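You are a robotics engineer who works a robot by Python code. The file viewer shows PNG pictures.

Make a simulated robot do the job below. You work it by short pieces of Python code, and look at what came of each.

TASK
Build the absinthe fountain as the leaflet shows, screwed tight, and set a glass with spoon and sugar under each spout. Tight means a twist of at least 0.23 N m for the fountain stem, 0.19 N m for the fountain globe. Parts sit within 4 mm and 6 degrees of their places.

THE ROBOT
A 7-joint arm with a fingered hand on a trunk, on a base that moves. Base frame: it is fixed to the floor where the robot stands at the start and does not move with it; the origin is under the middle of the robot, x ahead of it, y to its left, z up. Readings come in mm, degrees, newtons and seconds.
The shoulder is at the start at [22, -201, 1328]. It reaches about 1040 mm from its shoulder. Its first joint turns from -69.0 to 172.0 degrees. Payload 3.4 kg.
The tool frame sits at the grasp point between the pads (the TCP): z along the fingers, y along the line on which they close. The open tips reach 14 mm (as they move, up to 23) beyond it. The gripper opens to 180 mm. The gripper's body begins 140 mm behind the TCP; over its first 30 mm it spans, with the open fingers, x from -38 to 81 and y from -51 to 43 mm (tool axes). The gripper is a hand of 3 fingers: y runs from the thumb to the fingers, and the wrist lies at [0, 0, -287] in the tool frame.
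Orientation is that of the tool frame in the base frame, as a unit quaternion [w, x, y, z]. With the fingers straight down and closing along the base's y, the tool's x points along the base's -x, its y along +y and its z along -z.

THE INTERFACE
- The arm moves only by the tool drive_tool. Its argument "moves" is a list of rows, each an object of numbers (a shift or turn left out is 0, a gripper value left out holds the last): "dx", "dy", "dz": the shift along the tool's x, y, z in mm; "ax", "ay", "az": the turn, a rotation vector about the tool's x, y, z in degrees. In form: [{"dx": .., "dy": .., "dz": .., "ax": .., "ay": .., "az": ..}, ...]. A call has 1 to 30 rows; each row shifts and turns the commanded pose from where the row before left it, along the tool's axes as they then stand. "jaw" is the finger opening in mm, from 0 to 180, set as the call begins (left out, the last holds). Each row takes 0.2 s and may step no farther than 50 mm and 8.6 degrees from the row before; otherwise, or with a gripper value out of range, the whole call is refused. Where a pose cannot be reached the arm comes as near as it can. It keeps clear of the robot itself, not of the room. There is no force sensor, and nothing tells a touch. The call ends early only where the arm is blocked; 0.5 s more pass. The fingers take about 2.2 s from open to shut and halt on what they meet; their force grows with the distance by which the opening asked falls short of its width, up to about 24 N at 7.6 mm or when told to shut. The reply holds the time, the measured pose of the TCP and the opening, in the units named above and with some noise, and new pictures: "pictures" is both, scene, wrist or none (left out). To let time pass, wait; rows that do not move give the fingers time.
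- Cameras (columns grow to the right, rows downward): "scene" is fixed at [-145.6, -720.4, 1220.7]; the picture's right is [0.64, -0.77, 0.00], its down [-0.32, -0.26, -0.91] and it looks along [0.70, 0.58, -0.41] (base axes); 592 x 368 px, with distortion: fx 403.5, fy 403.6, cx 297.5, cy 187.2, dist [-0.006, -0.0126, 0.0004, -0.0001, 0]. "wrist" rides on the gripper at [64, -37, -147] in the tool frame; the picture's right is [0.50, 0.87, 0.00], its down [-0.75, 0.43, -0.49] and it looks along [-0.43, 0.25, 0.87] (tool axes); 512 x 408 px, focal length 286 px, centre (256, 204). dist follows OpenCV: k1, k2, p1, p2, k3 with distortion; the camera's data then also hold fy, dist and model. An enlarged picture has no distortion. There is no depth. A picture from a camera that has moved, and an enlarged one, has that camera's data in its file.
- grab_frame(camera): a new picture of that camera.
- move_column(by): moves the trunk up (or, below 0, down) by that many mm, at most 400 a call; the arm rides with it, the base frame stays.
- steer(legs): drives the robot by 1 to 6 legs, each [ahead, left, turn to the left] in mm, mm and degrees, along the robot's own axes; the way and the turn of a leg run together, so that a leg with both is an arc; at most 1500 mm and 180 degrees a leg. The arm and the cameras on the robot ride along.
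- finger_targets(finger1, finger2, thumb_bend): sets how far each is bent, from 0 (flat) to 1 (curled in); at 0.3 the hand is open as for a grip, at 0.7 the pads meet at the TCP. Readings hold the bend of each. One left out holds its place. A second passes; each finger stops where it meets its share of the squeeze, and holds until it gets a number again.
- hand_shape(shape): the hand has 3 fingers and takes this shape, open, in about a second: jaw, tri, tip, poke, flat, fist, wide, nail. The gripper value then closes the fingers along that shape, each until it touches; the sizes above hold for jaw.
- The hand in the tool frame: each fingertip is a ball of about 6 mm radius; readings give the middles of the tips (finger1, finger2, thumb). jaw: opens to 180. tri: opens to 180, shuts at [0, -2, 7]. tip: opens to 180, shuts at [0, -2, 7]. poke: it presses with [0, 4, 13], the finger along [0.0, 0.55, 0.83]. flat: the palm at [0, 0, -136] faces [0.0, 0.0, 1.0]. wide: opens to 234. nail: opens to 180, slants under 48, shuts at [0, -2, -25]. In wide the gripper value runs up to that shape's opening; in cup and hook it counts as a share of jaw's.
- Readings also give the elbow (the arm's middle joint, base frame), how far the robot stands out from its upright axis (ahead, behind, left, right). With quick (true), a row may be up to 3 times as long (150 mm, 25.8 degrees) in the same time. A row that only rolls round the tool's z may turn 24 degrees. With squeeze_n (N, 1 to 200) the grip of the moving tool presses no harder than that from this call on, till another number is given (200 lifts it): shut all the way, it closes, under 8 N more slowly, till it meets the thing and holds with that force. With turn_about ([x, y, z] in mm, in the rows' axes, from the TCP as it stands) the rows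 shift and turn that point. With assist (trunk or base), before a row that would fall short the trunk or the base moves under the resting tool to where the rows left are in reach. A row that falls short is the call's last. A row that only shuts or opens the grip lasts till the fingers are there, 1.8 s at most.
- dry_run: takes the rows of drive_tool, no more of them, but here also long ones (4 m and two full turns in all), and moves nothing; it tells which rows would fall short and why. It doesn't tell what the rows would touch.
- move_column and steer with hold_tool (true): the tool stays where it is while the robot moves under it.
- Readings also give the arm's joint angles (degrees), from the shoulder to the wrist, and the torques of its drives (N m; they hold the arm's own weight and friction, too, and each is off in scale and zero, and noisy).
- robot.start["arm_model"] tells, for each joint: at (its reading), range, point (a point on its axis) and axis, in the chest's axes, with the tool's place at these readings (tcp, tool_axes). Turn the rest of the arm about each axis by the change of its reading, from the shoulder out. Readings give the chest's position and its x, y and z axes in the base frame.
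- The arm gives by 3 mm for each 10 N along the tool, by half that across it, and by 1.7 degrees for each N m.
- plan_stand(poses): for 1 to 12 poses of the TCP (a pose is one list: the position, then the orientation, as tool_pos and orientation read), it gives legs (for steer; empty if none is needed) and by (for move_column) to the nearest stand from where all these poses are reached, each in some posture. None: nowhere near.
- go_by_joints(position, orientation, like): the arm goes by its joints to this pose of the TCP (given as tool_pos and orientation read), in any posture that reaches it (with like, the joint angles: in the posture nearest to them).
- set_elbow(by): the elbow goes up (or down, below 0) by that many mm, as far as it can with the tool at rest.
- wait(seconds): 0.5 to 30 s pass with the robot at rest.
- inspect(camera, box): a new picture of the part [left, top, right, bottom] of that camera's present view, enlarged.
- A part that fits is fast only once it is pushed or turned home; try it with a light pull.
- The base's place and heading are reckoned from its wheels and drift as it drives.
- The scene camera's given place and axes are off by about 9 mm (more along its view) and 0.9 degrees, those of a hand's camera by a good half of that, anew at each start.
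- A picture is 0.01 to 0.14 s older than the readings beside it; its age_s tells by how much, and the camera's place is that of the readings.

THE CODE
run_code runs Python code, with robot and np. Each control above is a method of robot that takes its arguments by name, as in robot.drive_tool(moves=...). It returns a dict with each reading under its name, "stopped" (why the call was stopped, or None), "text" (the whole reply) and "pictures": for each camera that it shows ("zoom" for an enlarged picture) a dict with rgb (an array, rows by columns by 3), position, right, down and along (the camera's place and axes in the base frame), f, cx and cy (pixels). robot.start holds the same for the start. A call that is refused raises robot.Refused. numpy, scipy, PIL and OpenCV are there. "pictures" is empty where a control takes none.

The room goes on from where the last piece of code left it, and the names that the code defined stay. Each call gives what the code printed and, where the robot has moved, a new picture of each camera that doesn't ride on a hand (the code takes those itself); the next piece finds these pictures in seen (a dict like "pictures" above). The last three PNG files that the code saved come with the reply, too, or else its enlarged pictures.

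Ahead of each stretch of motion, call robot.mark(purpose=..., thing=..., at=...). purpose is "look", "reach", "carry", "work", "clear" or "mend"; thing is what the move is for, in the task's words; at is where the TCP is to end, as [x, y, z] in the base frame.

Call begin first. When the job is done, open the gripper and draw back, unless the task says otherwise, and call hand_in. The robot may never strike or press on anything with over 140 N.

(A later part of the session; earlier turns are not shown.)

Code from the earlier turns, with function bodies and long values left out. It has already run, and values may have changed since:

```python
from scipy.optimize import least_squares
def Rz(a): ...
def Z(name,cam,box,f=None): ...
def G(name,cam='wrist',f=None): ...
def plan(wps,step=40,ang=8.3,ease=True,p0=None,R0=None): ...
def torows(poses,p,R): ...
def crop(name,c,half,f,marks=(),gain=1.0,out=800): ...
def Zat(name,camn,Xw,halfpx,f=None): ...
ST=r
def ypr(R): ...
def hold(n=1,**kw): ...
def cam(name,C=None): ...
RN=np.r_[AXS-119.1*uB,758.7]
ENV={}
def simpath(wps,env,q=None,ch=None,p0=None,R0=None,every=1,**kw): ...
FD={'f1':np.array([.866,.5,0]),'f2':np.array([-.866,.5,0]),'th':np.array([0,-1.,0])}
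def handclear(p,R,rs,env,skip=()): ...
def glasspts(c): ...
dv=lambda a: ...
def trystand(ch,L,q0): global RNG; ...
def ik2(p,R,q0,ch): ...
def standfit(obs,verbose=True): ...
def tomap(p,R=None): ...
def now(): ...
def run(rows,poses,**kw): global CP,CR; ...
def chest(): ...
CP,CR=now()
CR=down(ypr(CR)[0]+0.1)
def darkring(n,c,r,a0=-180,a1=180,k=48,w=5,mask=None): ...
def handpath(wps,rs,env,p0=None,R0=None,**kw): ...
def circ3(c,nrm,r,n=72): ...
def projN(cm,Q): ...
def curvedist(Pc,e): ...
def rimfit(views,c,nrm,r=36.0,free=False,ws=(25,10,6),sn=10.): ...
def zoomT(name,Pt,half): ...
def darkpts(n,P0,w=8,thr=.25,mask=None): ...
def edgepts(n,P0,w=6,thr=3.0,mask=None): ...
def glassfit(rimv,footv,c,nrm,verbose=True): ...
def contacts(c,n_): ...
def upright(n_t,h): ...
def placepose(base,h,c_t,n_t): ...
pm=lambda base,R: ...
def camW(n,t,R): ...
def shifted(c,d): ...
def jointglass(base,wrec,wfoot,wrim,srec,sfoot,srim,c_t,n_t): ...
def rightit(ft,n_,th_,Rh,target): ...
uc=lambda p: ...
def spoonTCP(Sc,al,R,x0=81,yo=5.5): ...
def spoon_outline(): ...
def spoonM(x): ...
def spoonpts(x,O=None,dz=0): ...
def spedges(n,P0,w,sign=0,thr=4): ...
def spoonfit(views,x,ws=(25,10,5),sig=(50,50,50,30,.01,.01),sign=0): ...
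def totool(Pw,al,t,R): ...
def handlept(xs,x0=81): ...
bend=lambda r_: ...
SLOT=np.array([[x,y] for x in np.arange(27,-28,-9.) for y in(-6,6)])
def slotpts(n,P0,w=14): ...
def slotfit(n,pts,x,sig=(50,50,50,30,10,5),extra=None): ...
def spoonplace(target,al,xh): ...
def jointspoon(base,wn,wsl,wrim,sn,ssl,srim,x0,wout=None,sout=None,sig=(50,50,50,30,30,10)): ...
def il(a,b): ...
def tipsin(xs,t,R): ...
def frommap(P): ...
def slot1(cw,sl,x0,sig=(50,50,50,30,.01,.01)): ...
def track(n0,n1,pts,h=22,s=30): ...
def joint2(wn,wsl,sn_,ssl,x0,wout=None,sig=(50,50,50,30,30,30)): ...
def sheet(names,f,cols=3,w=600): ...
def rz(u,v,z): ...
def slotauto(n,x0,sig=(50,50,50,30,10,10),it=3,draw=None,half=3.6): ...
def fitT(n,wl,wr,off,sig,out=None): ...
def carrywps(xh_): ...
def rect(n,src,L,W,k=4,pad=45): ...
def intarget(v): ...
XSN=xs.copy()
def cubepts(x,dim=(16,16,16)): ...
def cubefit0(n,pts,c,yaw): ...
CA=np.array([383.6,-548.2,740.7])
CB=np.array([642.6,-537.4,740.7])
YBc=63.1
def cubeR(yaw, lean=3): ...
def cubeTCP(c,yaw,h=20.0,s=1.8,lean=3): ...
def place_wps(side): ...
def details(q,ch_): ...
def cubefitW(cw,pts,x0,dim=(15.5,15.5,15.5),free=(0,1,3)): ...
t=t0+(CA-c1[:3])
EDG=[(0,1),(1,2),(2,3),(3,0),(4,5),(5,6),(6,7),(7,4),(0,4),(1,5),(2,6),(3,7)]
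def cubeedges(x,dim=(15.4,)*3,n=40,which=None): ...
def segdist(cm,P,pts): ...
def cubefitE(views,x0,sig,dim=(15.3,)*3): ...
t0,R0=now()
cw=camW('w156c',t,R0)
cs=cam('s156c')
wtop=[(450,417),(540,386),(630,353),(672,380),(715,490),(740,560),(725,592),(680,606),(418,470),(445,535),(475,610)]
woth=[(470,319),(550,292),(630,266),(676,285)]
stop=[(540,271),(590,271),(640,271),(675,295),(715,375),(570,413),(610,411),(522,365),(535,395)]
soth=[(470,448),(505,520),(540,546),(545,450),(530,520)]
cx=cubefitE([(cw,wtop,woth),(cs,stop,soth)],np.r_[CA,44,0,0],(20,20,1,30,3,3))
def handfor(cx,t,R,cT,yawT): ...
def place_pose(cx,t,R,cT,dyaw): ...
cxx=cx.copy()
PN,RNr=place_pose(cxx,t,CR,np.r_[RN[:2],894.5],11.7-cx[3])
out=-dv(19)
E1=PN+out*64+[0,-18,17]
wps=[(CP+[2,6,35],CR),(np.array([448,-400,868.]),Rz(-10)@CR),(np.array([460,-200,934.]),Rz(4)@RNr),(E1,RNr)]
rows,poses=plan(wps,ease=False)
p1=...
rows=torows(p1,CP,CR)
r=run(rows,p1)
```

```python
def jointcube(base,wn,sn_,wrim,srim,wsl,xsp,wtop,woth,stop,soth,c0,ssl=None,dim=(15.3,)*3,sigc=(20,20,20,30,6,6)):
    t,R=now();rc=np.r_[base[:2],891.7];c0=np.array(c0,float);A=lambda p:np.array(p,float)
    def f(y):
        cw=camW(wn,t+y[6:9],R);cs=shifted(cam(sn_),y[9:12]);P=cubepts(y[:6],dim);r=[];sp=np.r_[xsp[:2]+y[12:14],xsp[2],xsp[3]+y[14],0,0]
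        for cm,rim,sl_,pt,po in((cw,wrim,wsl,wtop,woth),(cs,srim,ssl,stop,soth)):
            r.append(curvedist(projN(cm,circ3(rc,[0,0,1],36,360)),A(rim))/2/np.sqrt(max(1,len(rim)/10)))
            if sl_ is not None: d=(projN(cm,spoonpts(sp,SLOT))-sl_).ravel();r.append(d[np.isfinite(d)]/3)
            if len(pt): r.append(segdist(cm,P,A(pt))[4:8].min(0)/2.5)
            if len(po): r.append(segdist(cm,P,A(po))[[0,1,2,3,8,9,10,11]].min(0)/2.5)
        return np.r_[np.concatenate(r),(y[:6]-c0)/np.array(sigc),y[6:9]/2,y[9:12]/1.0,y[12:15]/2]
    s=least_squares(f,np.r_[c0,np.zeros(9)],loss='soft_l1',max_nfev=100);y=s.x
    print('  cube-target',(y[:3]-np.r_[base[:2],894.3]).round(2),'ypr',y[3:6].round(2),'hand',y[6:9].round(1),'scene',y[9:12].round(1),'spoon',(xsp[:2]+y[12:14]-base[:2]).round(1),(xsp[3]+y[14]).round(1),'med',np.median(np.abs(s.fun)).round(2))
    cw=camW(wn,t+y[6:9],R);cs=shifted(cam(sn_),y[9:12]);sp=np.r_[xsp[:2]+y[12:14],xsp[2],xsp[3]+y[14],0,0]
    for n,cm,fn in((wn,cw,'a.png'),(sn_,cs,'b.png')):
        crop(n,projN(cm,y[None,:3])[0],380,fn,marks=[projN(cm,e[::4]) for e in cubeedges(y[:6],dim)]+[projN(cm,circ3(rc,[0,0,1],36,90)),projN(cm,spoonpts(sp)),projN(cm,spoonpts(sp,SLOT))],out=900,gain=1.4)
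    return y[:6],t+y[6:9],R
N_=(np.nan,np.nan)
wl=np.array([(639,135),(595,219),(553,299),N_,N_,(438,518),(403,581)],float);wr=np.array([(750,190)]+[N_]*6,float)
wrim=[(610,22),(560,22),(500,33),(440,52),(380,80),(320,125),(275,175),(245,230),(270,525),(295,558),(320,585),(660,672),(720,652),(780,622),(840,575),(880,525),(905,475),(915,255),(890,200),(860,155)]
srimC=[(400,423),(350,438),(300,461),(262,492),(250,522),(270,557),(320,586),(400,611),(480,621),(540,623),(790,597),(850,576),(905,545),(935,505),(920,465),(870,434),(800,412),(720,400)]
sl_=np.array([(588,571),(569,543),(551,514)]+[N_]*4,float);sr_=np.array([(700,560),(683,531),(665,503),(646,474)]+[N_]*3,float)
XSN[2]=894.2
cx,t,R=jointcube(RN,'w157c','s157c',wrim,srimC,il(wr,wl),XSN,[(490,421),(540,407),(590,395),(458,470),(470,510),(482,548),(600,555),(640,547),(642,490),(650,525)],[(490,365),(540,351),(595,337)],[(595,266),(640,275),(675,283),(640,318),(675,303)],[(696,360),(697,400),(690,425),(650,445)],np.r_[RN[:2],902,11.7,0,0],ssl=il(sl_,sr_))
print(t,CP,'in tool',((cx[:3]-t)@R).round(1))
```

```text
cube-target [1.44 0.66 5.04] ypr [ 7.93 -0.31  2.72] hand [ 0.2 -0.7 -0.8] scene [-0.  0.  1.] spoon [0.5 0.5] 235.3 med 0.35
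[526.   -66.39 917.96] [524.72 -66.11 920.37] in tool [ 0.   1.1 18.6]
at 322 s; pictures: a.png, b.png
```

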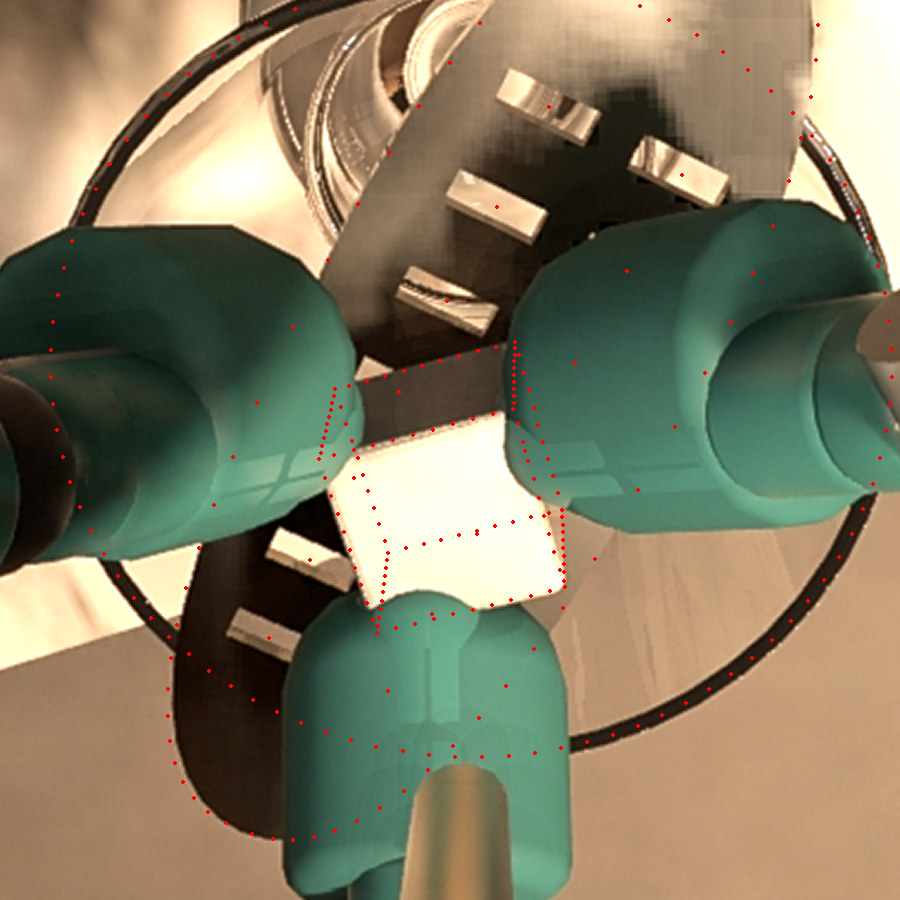

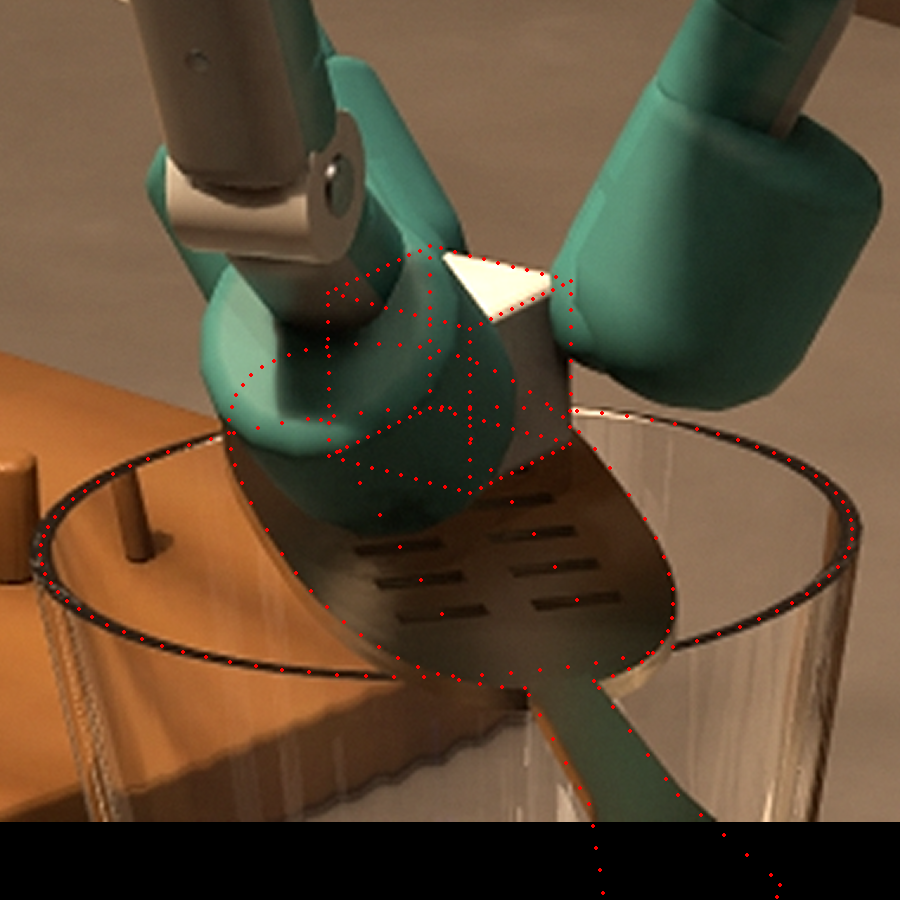

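```python
d=np.array([-1.1,-0.5,-4.5]); pb=now()[0]
print(handclear(t+d,Rz(4)@CR,22,{k:ENV[k] for k in('armN','globe')}))
robot.mark(purpose='carry',thing='sugar cube',at=frommap(pb+d))
poses=[(CP+d*[.7,.7,.6],Rz(3)@CR),(CP+d,Rz(4)@CR)]
r=run(torows(poses,CP,CR),poses); print(now()[0]-pb,r['fingertips'])
Z('w158c','wrist',(176,105,336,232),'a.png'); Zat('s158c','scene',np.r_[RN[:2],905],26,'b.png')
```

```text
(np.float64(17.2), 'thp', 'armN')
t 322.8 stop None tcp [521.6, -66.4, 914.0] ypr [55.73 -2.73 -1.7 ] gap 17.3
  q [67.6, 49.8, -64.4, 120.3, -103.7, 101.7, 119.8] tau [13.93, 2.06, 6.21, 1.93, 0.9, 0.07, -0.01]
  err [ 1.63 -0.17 -1.87] [-0.   -0.24 -0.27] rows 2 elbow [513.5, -418.9, 1129.9]
[-0.6 -1.1 -4.8] [[10.8, 4.7, 5.6], [-10.6, 4.6, 5.9], [0.6, -13.9, 6.3]]
at 323 s; pictures: scene, a.png, b.png
```

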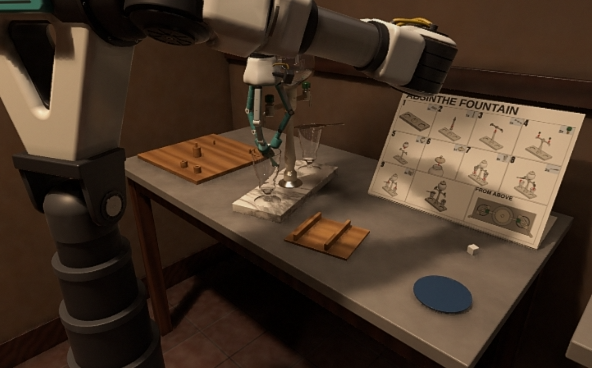

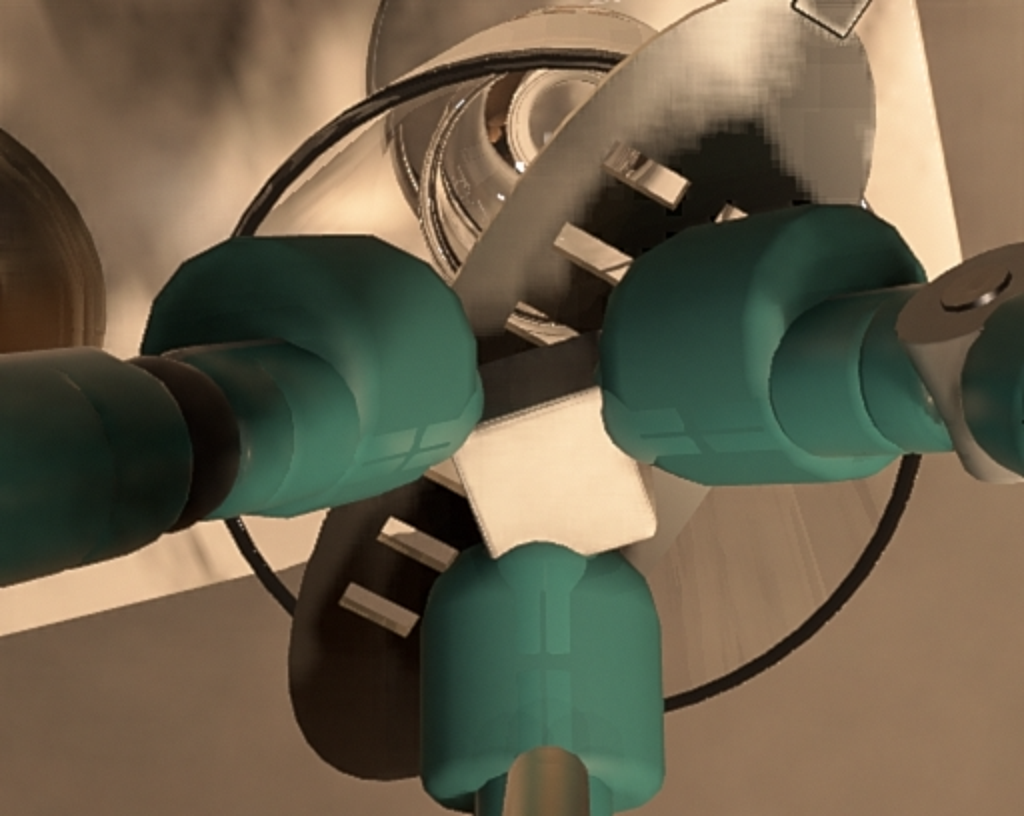

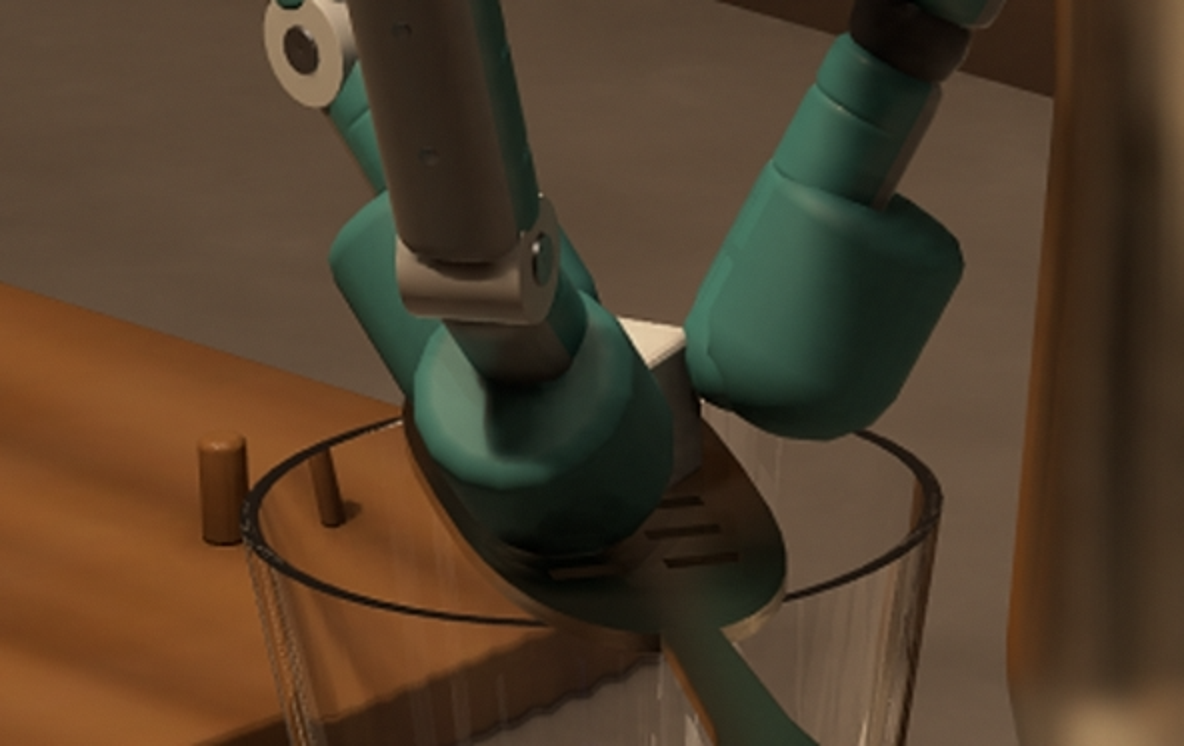

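```python
wl=np.array([(646,176),(598,256),N_,N_,N_,(418,545),(380,610)],float);wr=np.array([N_]*7,float)
wrim=[(615,62),(560,58),(500,63),(440,77),(380,102),(320,141),(275,185),(245,228),(236,530),(262,570),(290,605),(670,703),(720,688),(780,655),(835,605),(880,545),(905,490),(910,460)]
srimD=[p for p in srimC if p not in[(720,400),(800,412)]]
sl_=np.array([(588,571)]+[N_]*6,float);sr_=np.array([(700,560),(683,531)]+[N_]*5,float)
cx,t,R=jointcube(RN,'w158c','s158c',wrim,srimD,il(wr,wl),XSN,[(490,421),(540,404),(590,390),(460,472),(473,510),(486,548),(600,552),(645,540),(644,485),(654,518)],[(490,362),(540,348),(590,334)],[(625,318),(650,322),(680,327),(652,363),(680,347)],[(700,415),(701,455),(680,477)],np.r_[RN[:2],895,11.7,0,0],ssl=il(sl_,sr_))
print(t,CP,'in tool',((cx[:3]-t)@R).round(1))
```

```text
cube-target [-0.26 -1.63  0.88] ypr [14.04 -0.52  2.49] hand [-0.7 -1.6 -0.2] scene [-0.1  0.   1. ] spoon [0.1 0.4] 235.6 med 0.27
[524.55 -68.39 913.83] [523.62 -66.61 915.87] in tool [ 0.4  1.1 18.6]
at 323 s; pictures: a.png, b.png
```

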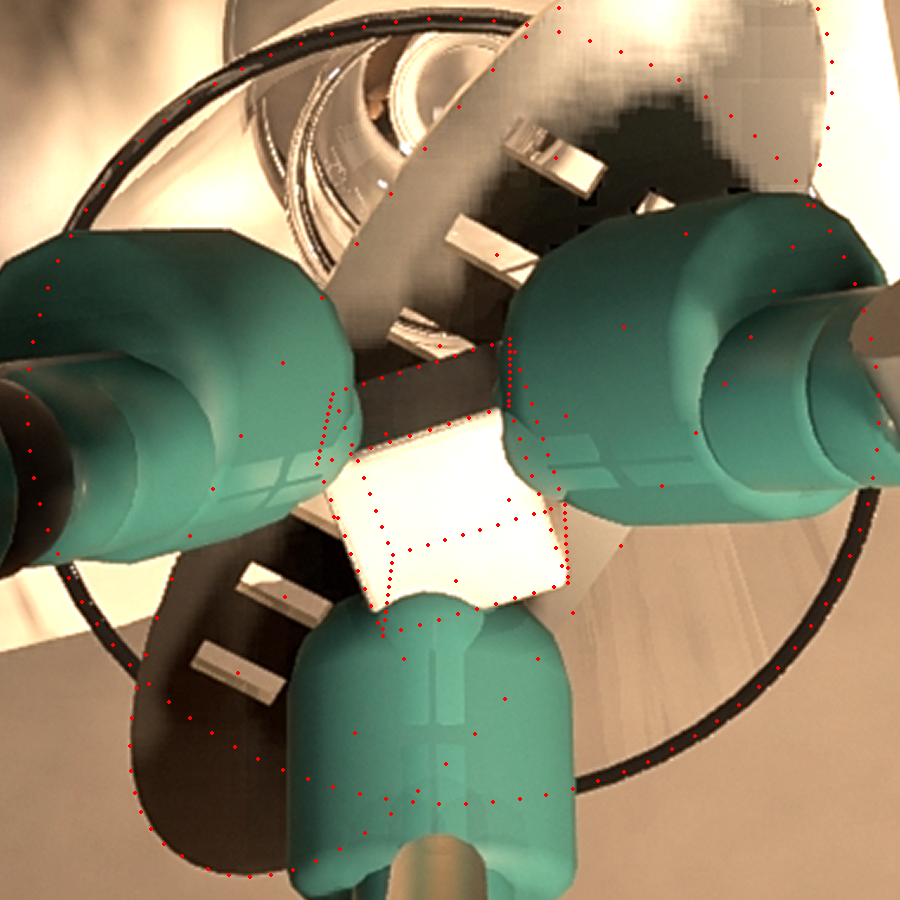

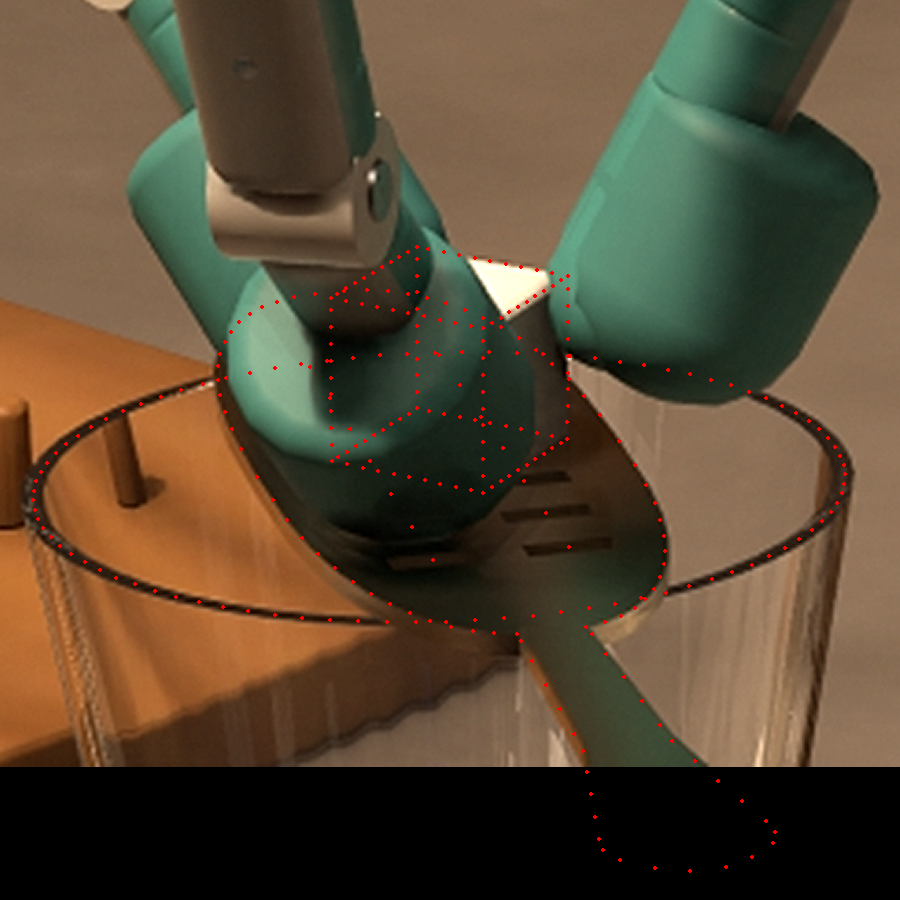

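```python
robot.mark(purpose='clear',thing='sugar cube',at=frommap(now()[0]-dv(22)*60+[0,0,18]))
r=hold(1,jaw=30,squeeze_n=8)
Z('w159c','wrist',(176,105,336,232),'a.png'); Zat('s159c','scene',np.r_[RN[:2],905],26,'b.png')
```

```text
t 324.2 stop None tcp [522.1, -66.3, 913.8] ypr [55.73 -2.73 -1.7 ] gap 29.1
  q [67.6, 49.8, -64.4, 120.2, -103.8, 101.7, 119.7] tau [14.2, 2.57, 6.67, 1.81, 0.76, 0.13, 0.09]
  tips [[17.2, 11.2, 8.3], [-18.4, 10.5, 7.3], [-0.1, -20.6, 8.5]]
at 324 s; pictures: scene, a.png, b.png
```

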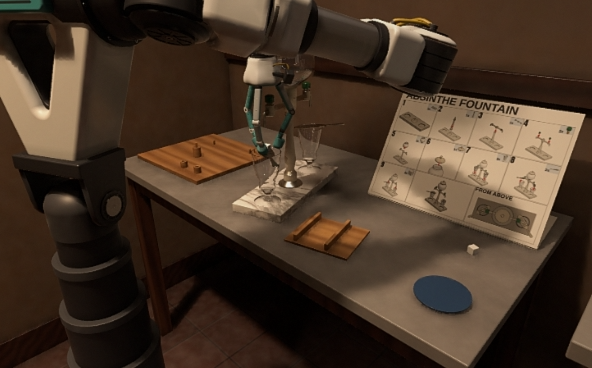

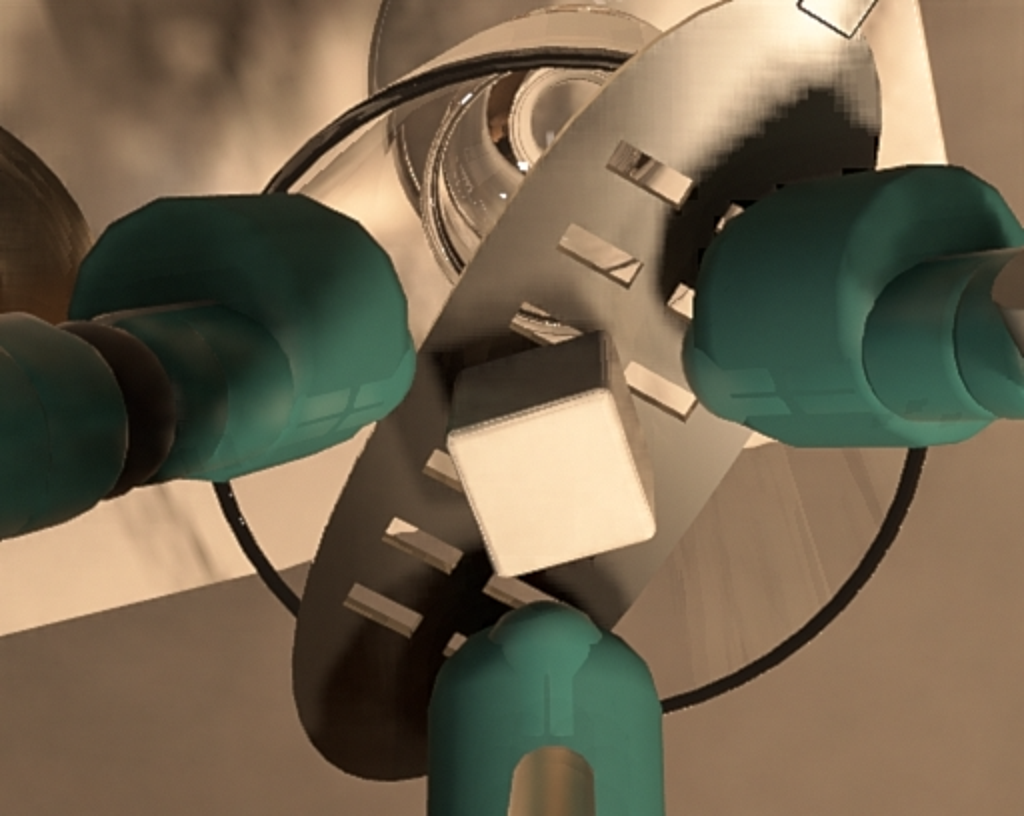

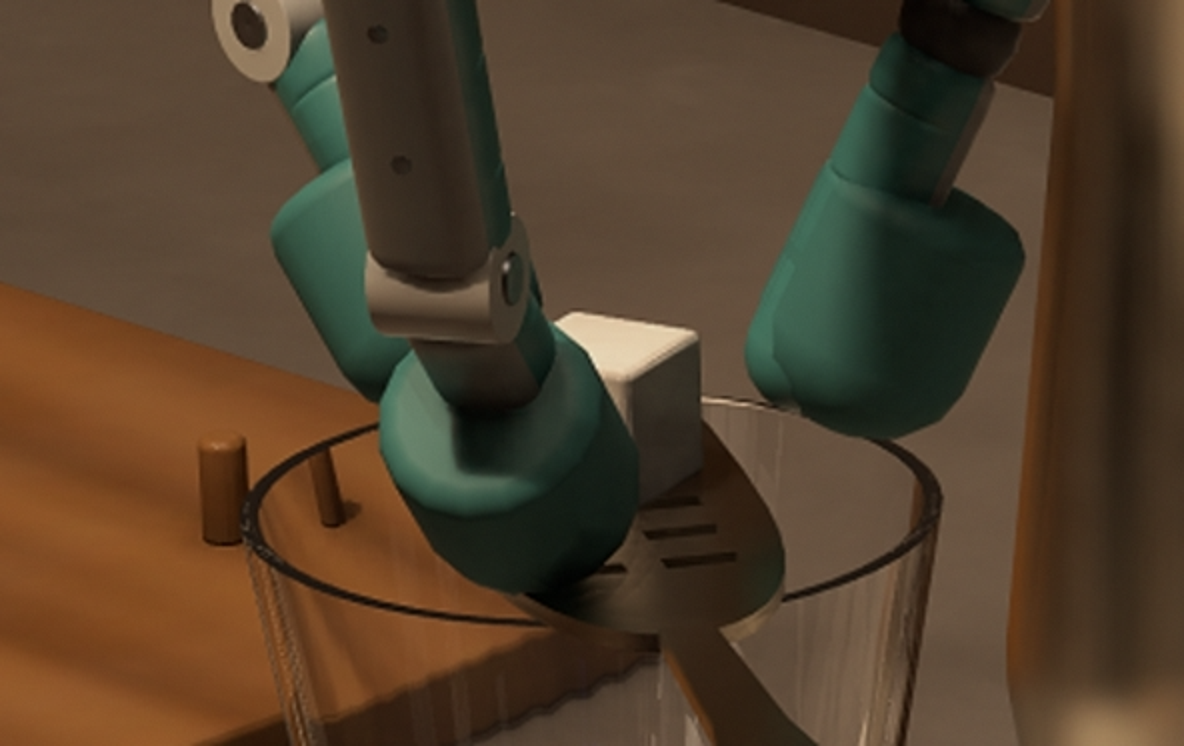

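```python
wl=np.array([(650,175),(600,255),N_,N_,N_,(422,545),(383,610)],float);wr=np.array([N_,N_,(662,390),N_,N_,N_,N_],float)
wrim=[(620,61),(560,57),(500,62),(440,77),(380,102),(320,142),(275,188),(222,490),(238,530),(264,570),(292,605),(670,704),(720,689),(780,657),(838,605),(883,545),(908,490),(917,452)]
cx,t,R=jointcube(RN,'w159c','s159c',wrim,srimD,il(wr,wl),XSN,[(470,425),(540,406),(590,392),(452,455),(470,505),(490,560),(530,571),(590,556),(640,542),(620,420),(638,475),(652,520)],[(470,367),(540,347),(590,333),(622,365),(640,420),(452,400)],[(590,314),(640,322),(685,329),(562,318),(640,372),(685,345),(600,374)],[(701,370),(701,455),(680,478),(650,495),(627,420)],np.r_[RN[:2],894.3,12,0,0],ssl=il(sl_,sr_),sigc=(20,20,20,30,.3,.3))
print(t,CP); CXN=cx.copy()
# way out: up 13 mm, then outward along the gap
out=-dv(22)
Pb,Rb=cubeTCP(CB,183.1,h=19,s=1.7)
ex=[(CP+[0,0,7],CR),(CP+out*3+[0,0,14],CR),(CP+out*20+[0,0,16],CR),(CP+out*48+[0,-2,18],CR),(CP+out*64+[0,-26,22],CR)]
for p,Rr in ex: print(p.round(0),handclear(p+t-CP,Rr,21,{k:ENV[k] for k in('armN','globe')}))
wps=[(np.array([478,-215,940.]),Rz(18)@CR),(np.array([565,-420,880.]),cubeR(135)),(Pb+[-8,12,45],cubeR(176)),(Pb+[0,0,30],Rb)]
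q=simpath(ex+wps,ENV,every=3); handpath(ex+wps,21,ENV)
```

```text
cube-target [ 0.1  -1.73  0.45] ypr [13.16 -0.04  0.46] hand [-0.9 -1.5 -0.2] scene [-0.1 -0.1  1. ] spoon [-0.   0.4] 235.8 med 0.3
[524.86 -68.22 913.56] [523.62 -66.61 915.87]
[524. -67. 923.] (np.float64(18.6), 'body', 'globe')
[521. -68. 930.] (np.float64(16.8), 'thm', 'armN')
[505. -74. 932.] (np.float64(19.9), 'thd', 'armN')
[479. -87. 934.] (np.float64(34.8), 'thd', 'armN')
[ 464. -117.  938.] (np.float64(45.3), 'f2m', 'armN')
   0 [518. -69. 931.] [  67.   51.  -64.  121. -101.  102.  120.] elbow [ 511. -425. 1130.] e 0.0 (40, 'wrist', 'globe')
   3 [ 467. -155.  939.] [ 63.  68. -61. 135. -96.  97. 111.] elbow [ 451. -517. 1165.] e 0.0 (120, 'wrist', 'globe')
   6 [ 489. -258.  937.] [ 60.  91. -62. 132. -91.  85.  67.] elbow [ 342. -598. 1236.] e 0.0 (174, 'wrist', 'globe')
   9 [ 522. -339.  915.] [ 57. 101. -68. 123. -88.  76.  24.] elbow [ 289. -615. 1270.] e 0.0 (225, 'wrist', 'globe')
   12 [ 560. -411.  884.] [ 56. 103. -73. 110. -85.  71. -15.] elbow [ 283. -616. 1273.] e 0.0 (279, 'wrist', 'globe')
   15 [ 601. -477.  846.] [ 54.  99. -76.  95. -83.  69. -51.] elbow [ 301. -612. 1258.] e 0.0 (230, 'wrist', 'leaflet')
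   18 [ 637. -530.  798.] [ 53.  93. -79.  79. -81.  67. -85.] elbow [ 332. -602. 1229.] e 0.0 (171, 'wrist', 'leaflet')
   19 [ 641. -537.  790.] [ 52.  92. -80.  77. -80.  66. -90.] elbow [ 337. -600. 1225.] e 0.0 (163, 'wrist', 'leaflet')
  min (40, 'wrist', 'globe', 0)
  hand min (np.float64(14.5), 'thm', 'armN') 0 20 last (np.float64(74.7), 'f1m', 'leaflet')
at 324 s; pictures: a.png, b.png
```

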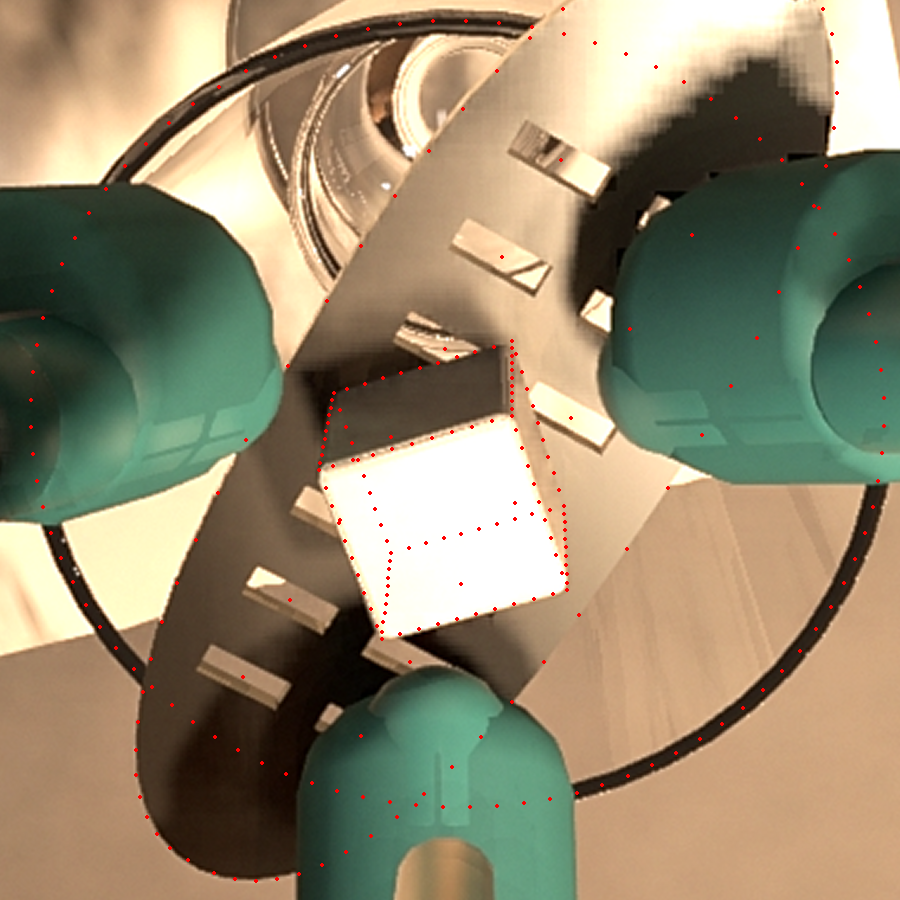

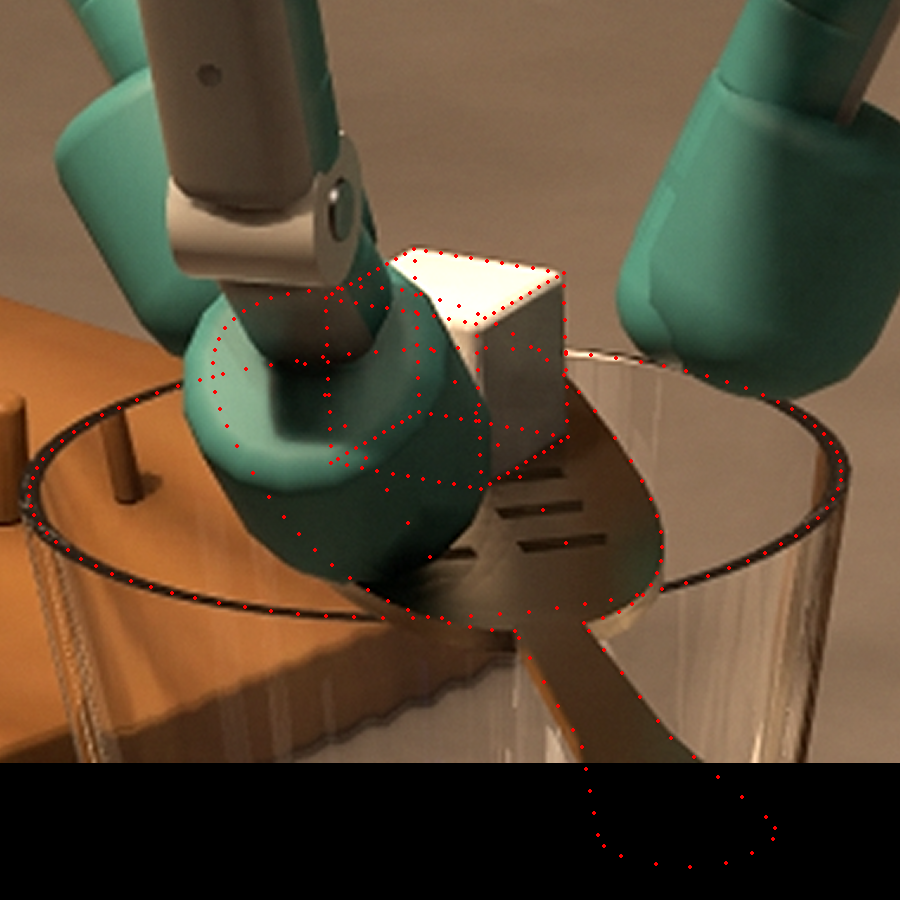

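```python
def cubeTCP2(c,yaw,h=19.0,off=(0,1.6),lean=3):
    R=cubeR(yaw,lean); return np.array(c,float)+[0,0,h-7]-R@np.array([off[0],off[1],7]),R
Pb,Rb=cubeTCP2(CB,YBc+120+13)
ex=[(CP+[0,0,7],CR),(CP+out*3+[0,0,14],CR),(CP+out*20+[0,0,16],CR),(CP+out*48+[0,-2,18],CR)]
wps=[(CP+out*64+[0,-30,22],Rz(5)@CR),(np.array([480,-225,938.]),Rz(26)@CR),(np.array([565,-420,880.]),cubeR(146)),(Pb+[-8,12,45],cubeR(189)),(Pb+[0,0,30],Rb)]
rows2,poses2=plan(wps,p0=ex[-1][0],R0=ex[-1][1],ease=False,ang=8.45)
allp=ex+poses2; rows=torows(allp,CP,CR); print(len(rows),robot.dry_run(moves=rows)['text'][:40])
print(min((handclear(p,Rr,21,ENV) for p,Rr in allp),key=lambda o:o[0]))
robot.mark(purpose='clear',thing='sugar cube',at=frommap(ex[-1][0]))
r=run(rows[:4],allp[:4])
robot.mark(purpose='reach',thing='sugar cube',at=frommap(Pb))
r=run(rows[4:],allp[4:]); print(r['fingertips'])
G('w160full'); Z('w160c','wrist',(206,110,306,190),'a.png'); Zat('s160n','scene',np.r_[RN[:2],905],26,'b.png')
```

```text
22 every row is in reach
fingertips at the 
(np.float64(14.2), 'thm', 'armN')
t 325.4 stop None tcp [473.7, -86.7, 931.8] ypr [55.74 -2.99 -1.71] gap 28.8
  q [69.0, 52.3, -63.9, 129.4, -100.1, 103.3, 126.9] tau [12.74, 1.75, 6.22, 1.02, 0.86, 0.25, 0.1]
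  err [-1.84 -0.32 -2.07] [ 0.2  -0.39 -0.26] rows 4 elbow [509.9, -430.5, 1140.4]
t 330.1 stop None tcp [639.7, -537.9, 792.3] ypr [-163.65   -2.59   -1.3 ] gap 28.8
  q [52.5, 92.1, -76.1, 79.7, -83.1, 67.5, -99.8] tau [7.04, 10.5, 6.81, -0.35, 0.73, 0.27, 0.12]
  err [-0.85 -2.75  2.57] [-0.19 -0.06  0.03] rows 18 elbow [330.4, -603.8, 1235.6]
[[17.2, 11.2, 8.3], [-18.4, 10.5, 7.3], [-0.1, -20.6, 8.5]]
at 330 s; pictures: scene, a.png, b.png
```

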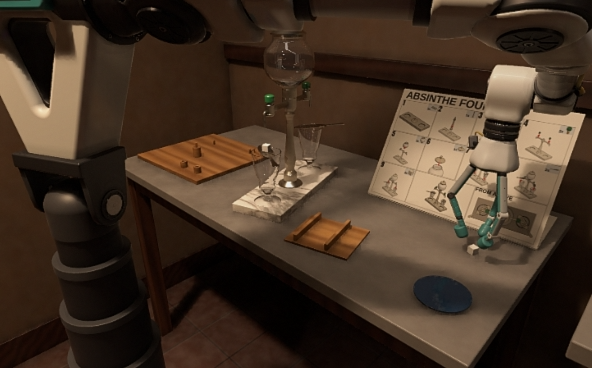

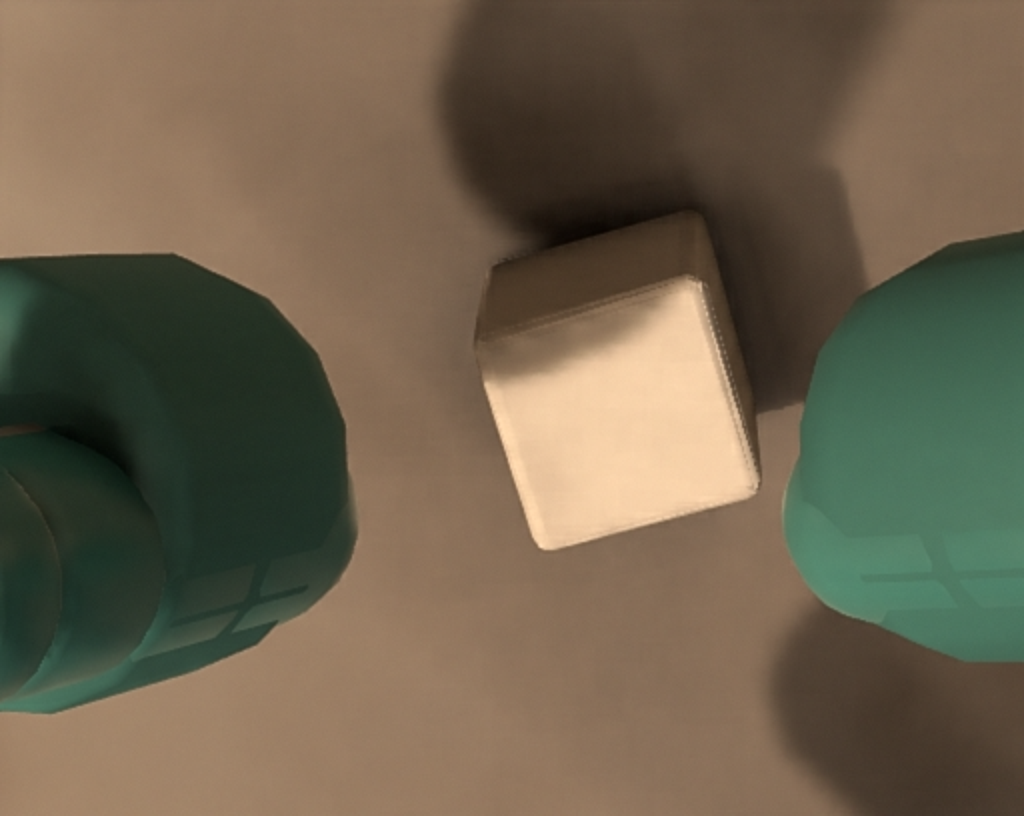

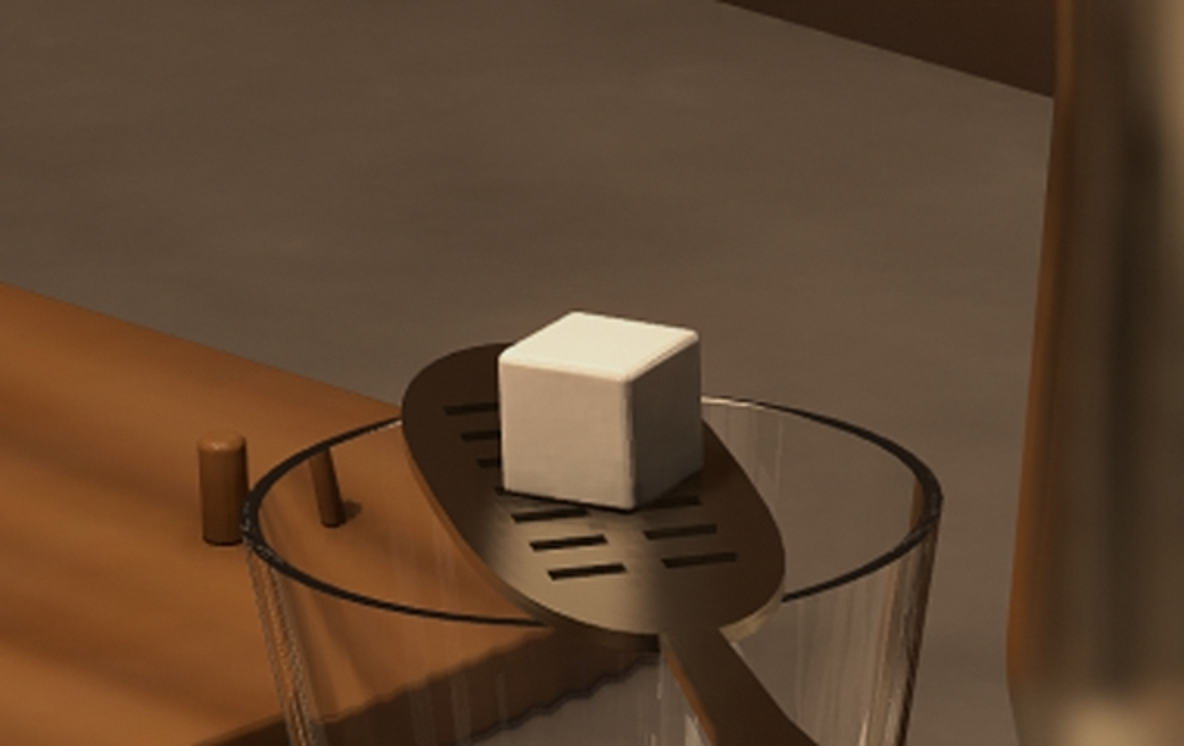

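```python
t0,R0=now();cw=camW('w160c',t0,R0)
pc=[(473,342),(702,273),(764,495),(536,554),(490,266),(702,205),(757,415)]
c1=cubefitW(cw,pc,np.r_[CB,YBc,0,0],dim=(15.4,)*3); c2=cubefitW(cw,pc,np.r_[CB,YBc,0,0],dim=(15.4,)*3,free=(0,1,2,3))
t=t0+(CB-c1[:3]); print(t0,t,CP,Pb)
Zat('s160c','scene',CB+[0,0,28],24); cs=cam('s160c')
mk=[projN(cs,circ3(t+R0@(20.6*FD[f]+[0,0,7]),cs['along'],6,40)) for f in('f1','f2','th')]
crop('s160c',(592,373),373,'b.png',marks=mk+[projN(cs,cubepts(np.r_[CB,YBc,0,0],(15.4,)*3))],out=900,gain=1.4)
```

```text
cube [ 647.28 -536.19  740.7    62.22    0.      0.  ] res 2.2
  cube [ 647.63 -535.82  742.14   62.21    0.      0.  ] res 1.8
[ 641.67 -538.7   792.3 ] [ 636.98 -539.91  792.3 ] [ 642.51 -535.95  789.73] [ 642.51 -535.95  759.73]
at 330 s; pictures: b.png
```

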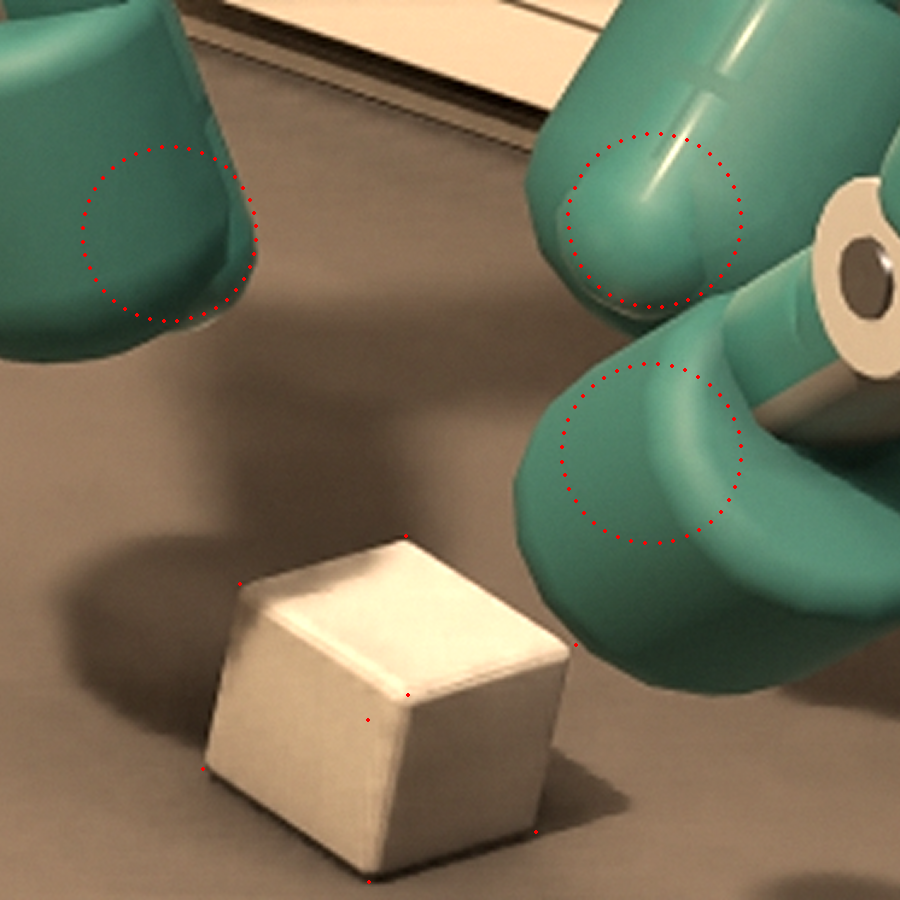

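```python
Pb,Rb=cubeTCP2(CB,195.6); corr=np.array([4.9,2.7,-0.6])
robot.mark(purpose='reach',thing='sugar cube',at=frommap(Pb+t0-t))
poses=[(Pb+corr*a+[0,0,h],Rb) for a,h in ((.7,23),(1,10),(1,2.5),(1,0))]
r=run(torows(poses,CP,CR),poses)
Z('w161c','wrist',(206,130,306,210),'a.png'); Zat('s161c','scene',CB+[0,0,14],24,'b.png')
```

```text
t 331.2 stop None tcp [643.9, -533.9, 761.0] ypr [-164.21   -2.58   -1.4 ] gap 28.8
  q [50.6, 89.0, -77.2, 76.3, -82.7, 64.4, -100.1] tau [6.59, 10.81, 6.16, -0.39, 0.8, 0.06, 0.11]
  err [-1.55 -1.46  1.87] [-0.09 -0.04 -0.04] rows 4 elbow [341.7, -600.4, 1213.4]
at 331 s; pictures: scene, a.png, b.png
```

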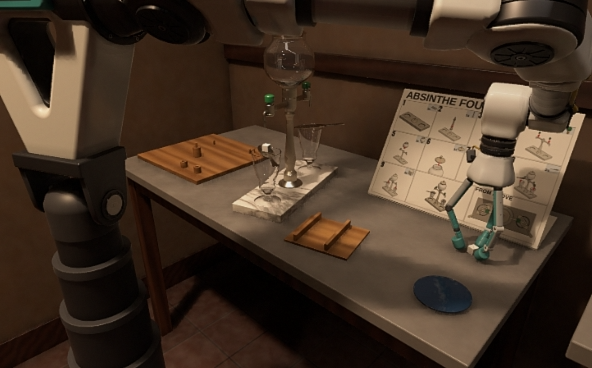

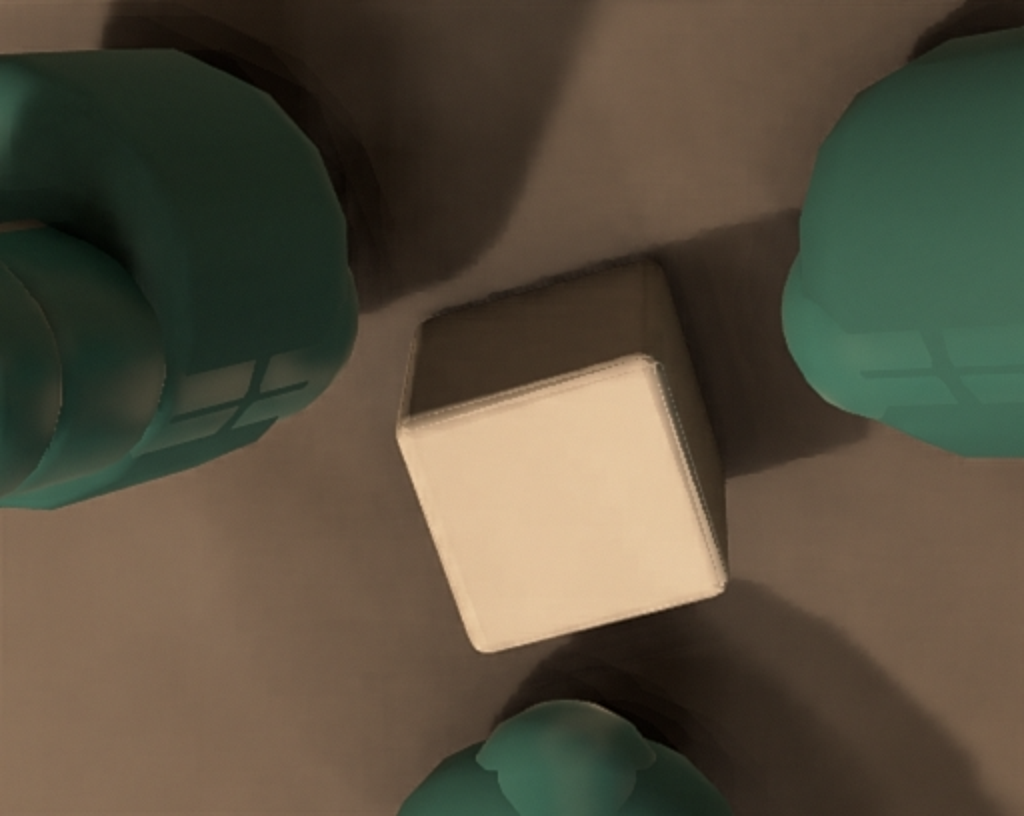

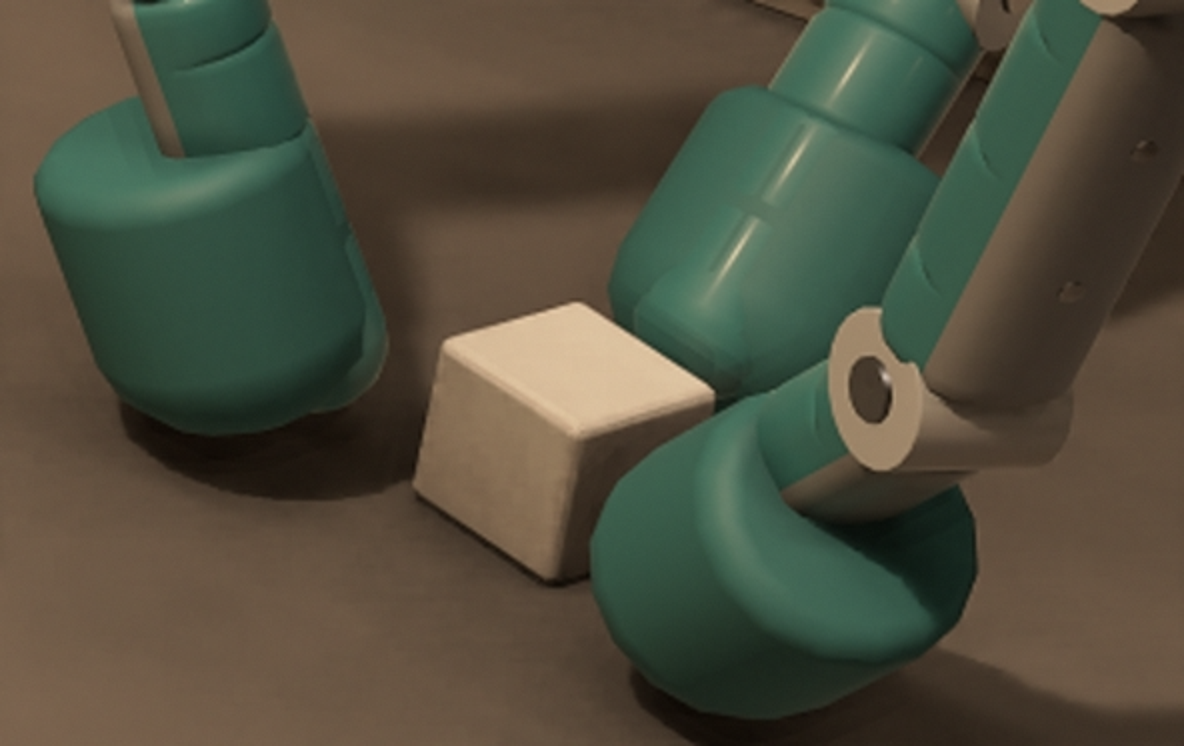

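```python
t0,R0=now();cw=camW('w161c',t0,R0)
pc=[(394,429),(654,351),(730,593),(473,658),(420,319),(658,255),(724,478)]
c1=cubefitW(cw,pc,np.r_[CB,YBc,0,0],dim=(15.4,)*3); c2=cubefitW(cw,pc,np.r_[CB,YBc,0,0],dim=(15.4,)*3,free=(0,1,2,3))
t=t0+(CB-c1[:3]); print(t0,t,Pb)
for f in('f1','f2','th'): print(f,((t0+R0@(15*FD[f]+[0,0,7])-c1[:3])@Rz(c1[3])).round(1))
print('cube in tool',((c1[:3]+[0,0,12]-t0)@R0).round(1))
cs=cam('s161c')
mk=[projN(cs,circ3(t+R0@(20.6*FD[f]+[0,0,7]),cs['along'],6,40)) for f in('f1','f2','th')]
crop('s161c',(560,400),330,'b.png',marks=mk+[projN(cs,cubepts(np.r_[CB,YBc,0,0],(15.4,)*3))],out=900,gain=1.4)
```

```text
cube [ 645.09 -534.61  740.7    62.31    0.      0.  ] res 2.7
  cube [ 645.63 -534.1   742.31   62.3     0.      0.  ] res 2.1
[ 645.88 -534.71  761.  ] [ 643.39 -537.5   761.  ] [ 642.53 -535.95  759.73]
f1 [  3.6 -15.   12.5]
f2 [-14.2   3.9  13.7]
th [11.1  9.9 13.7]
cube in tool [-0.4 -0.1  8.3]
at 331 s; pictures: b.png
```

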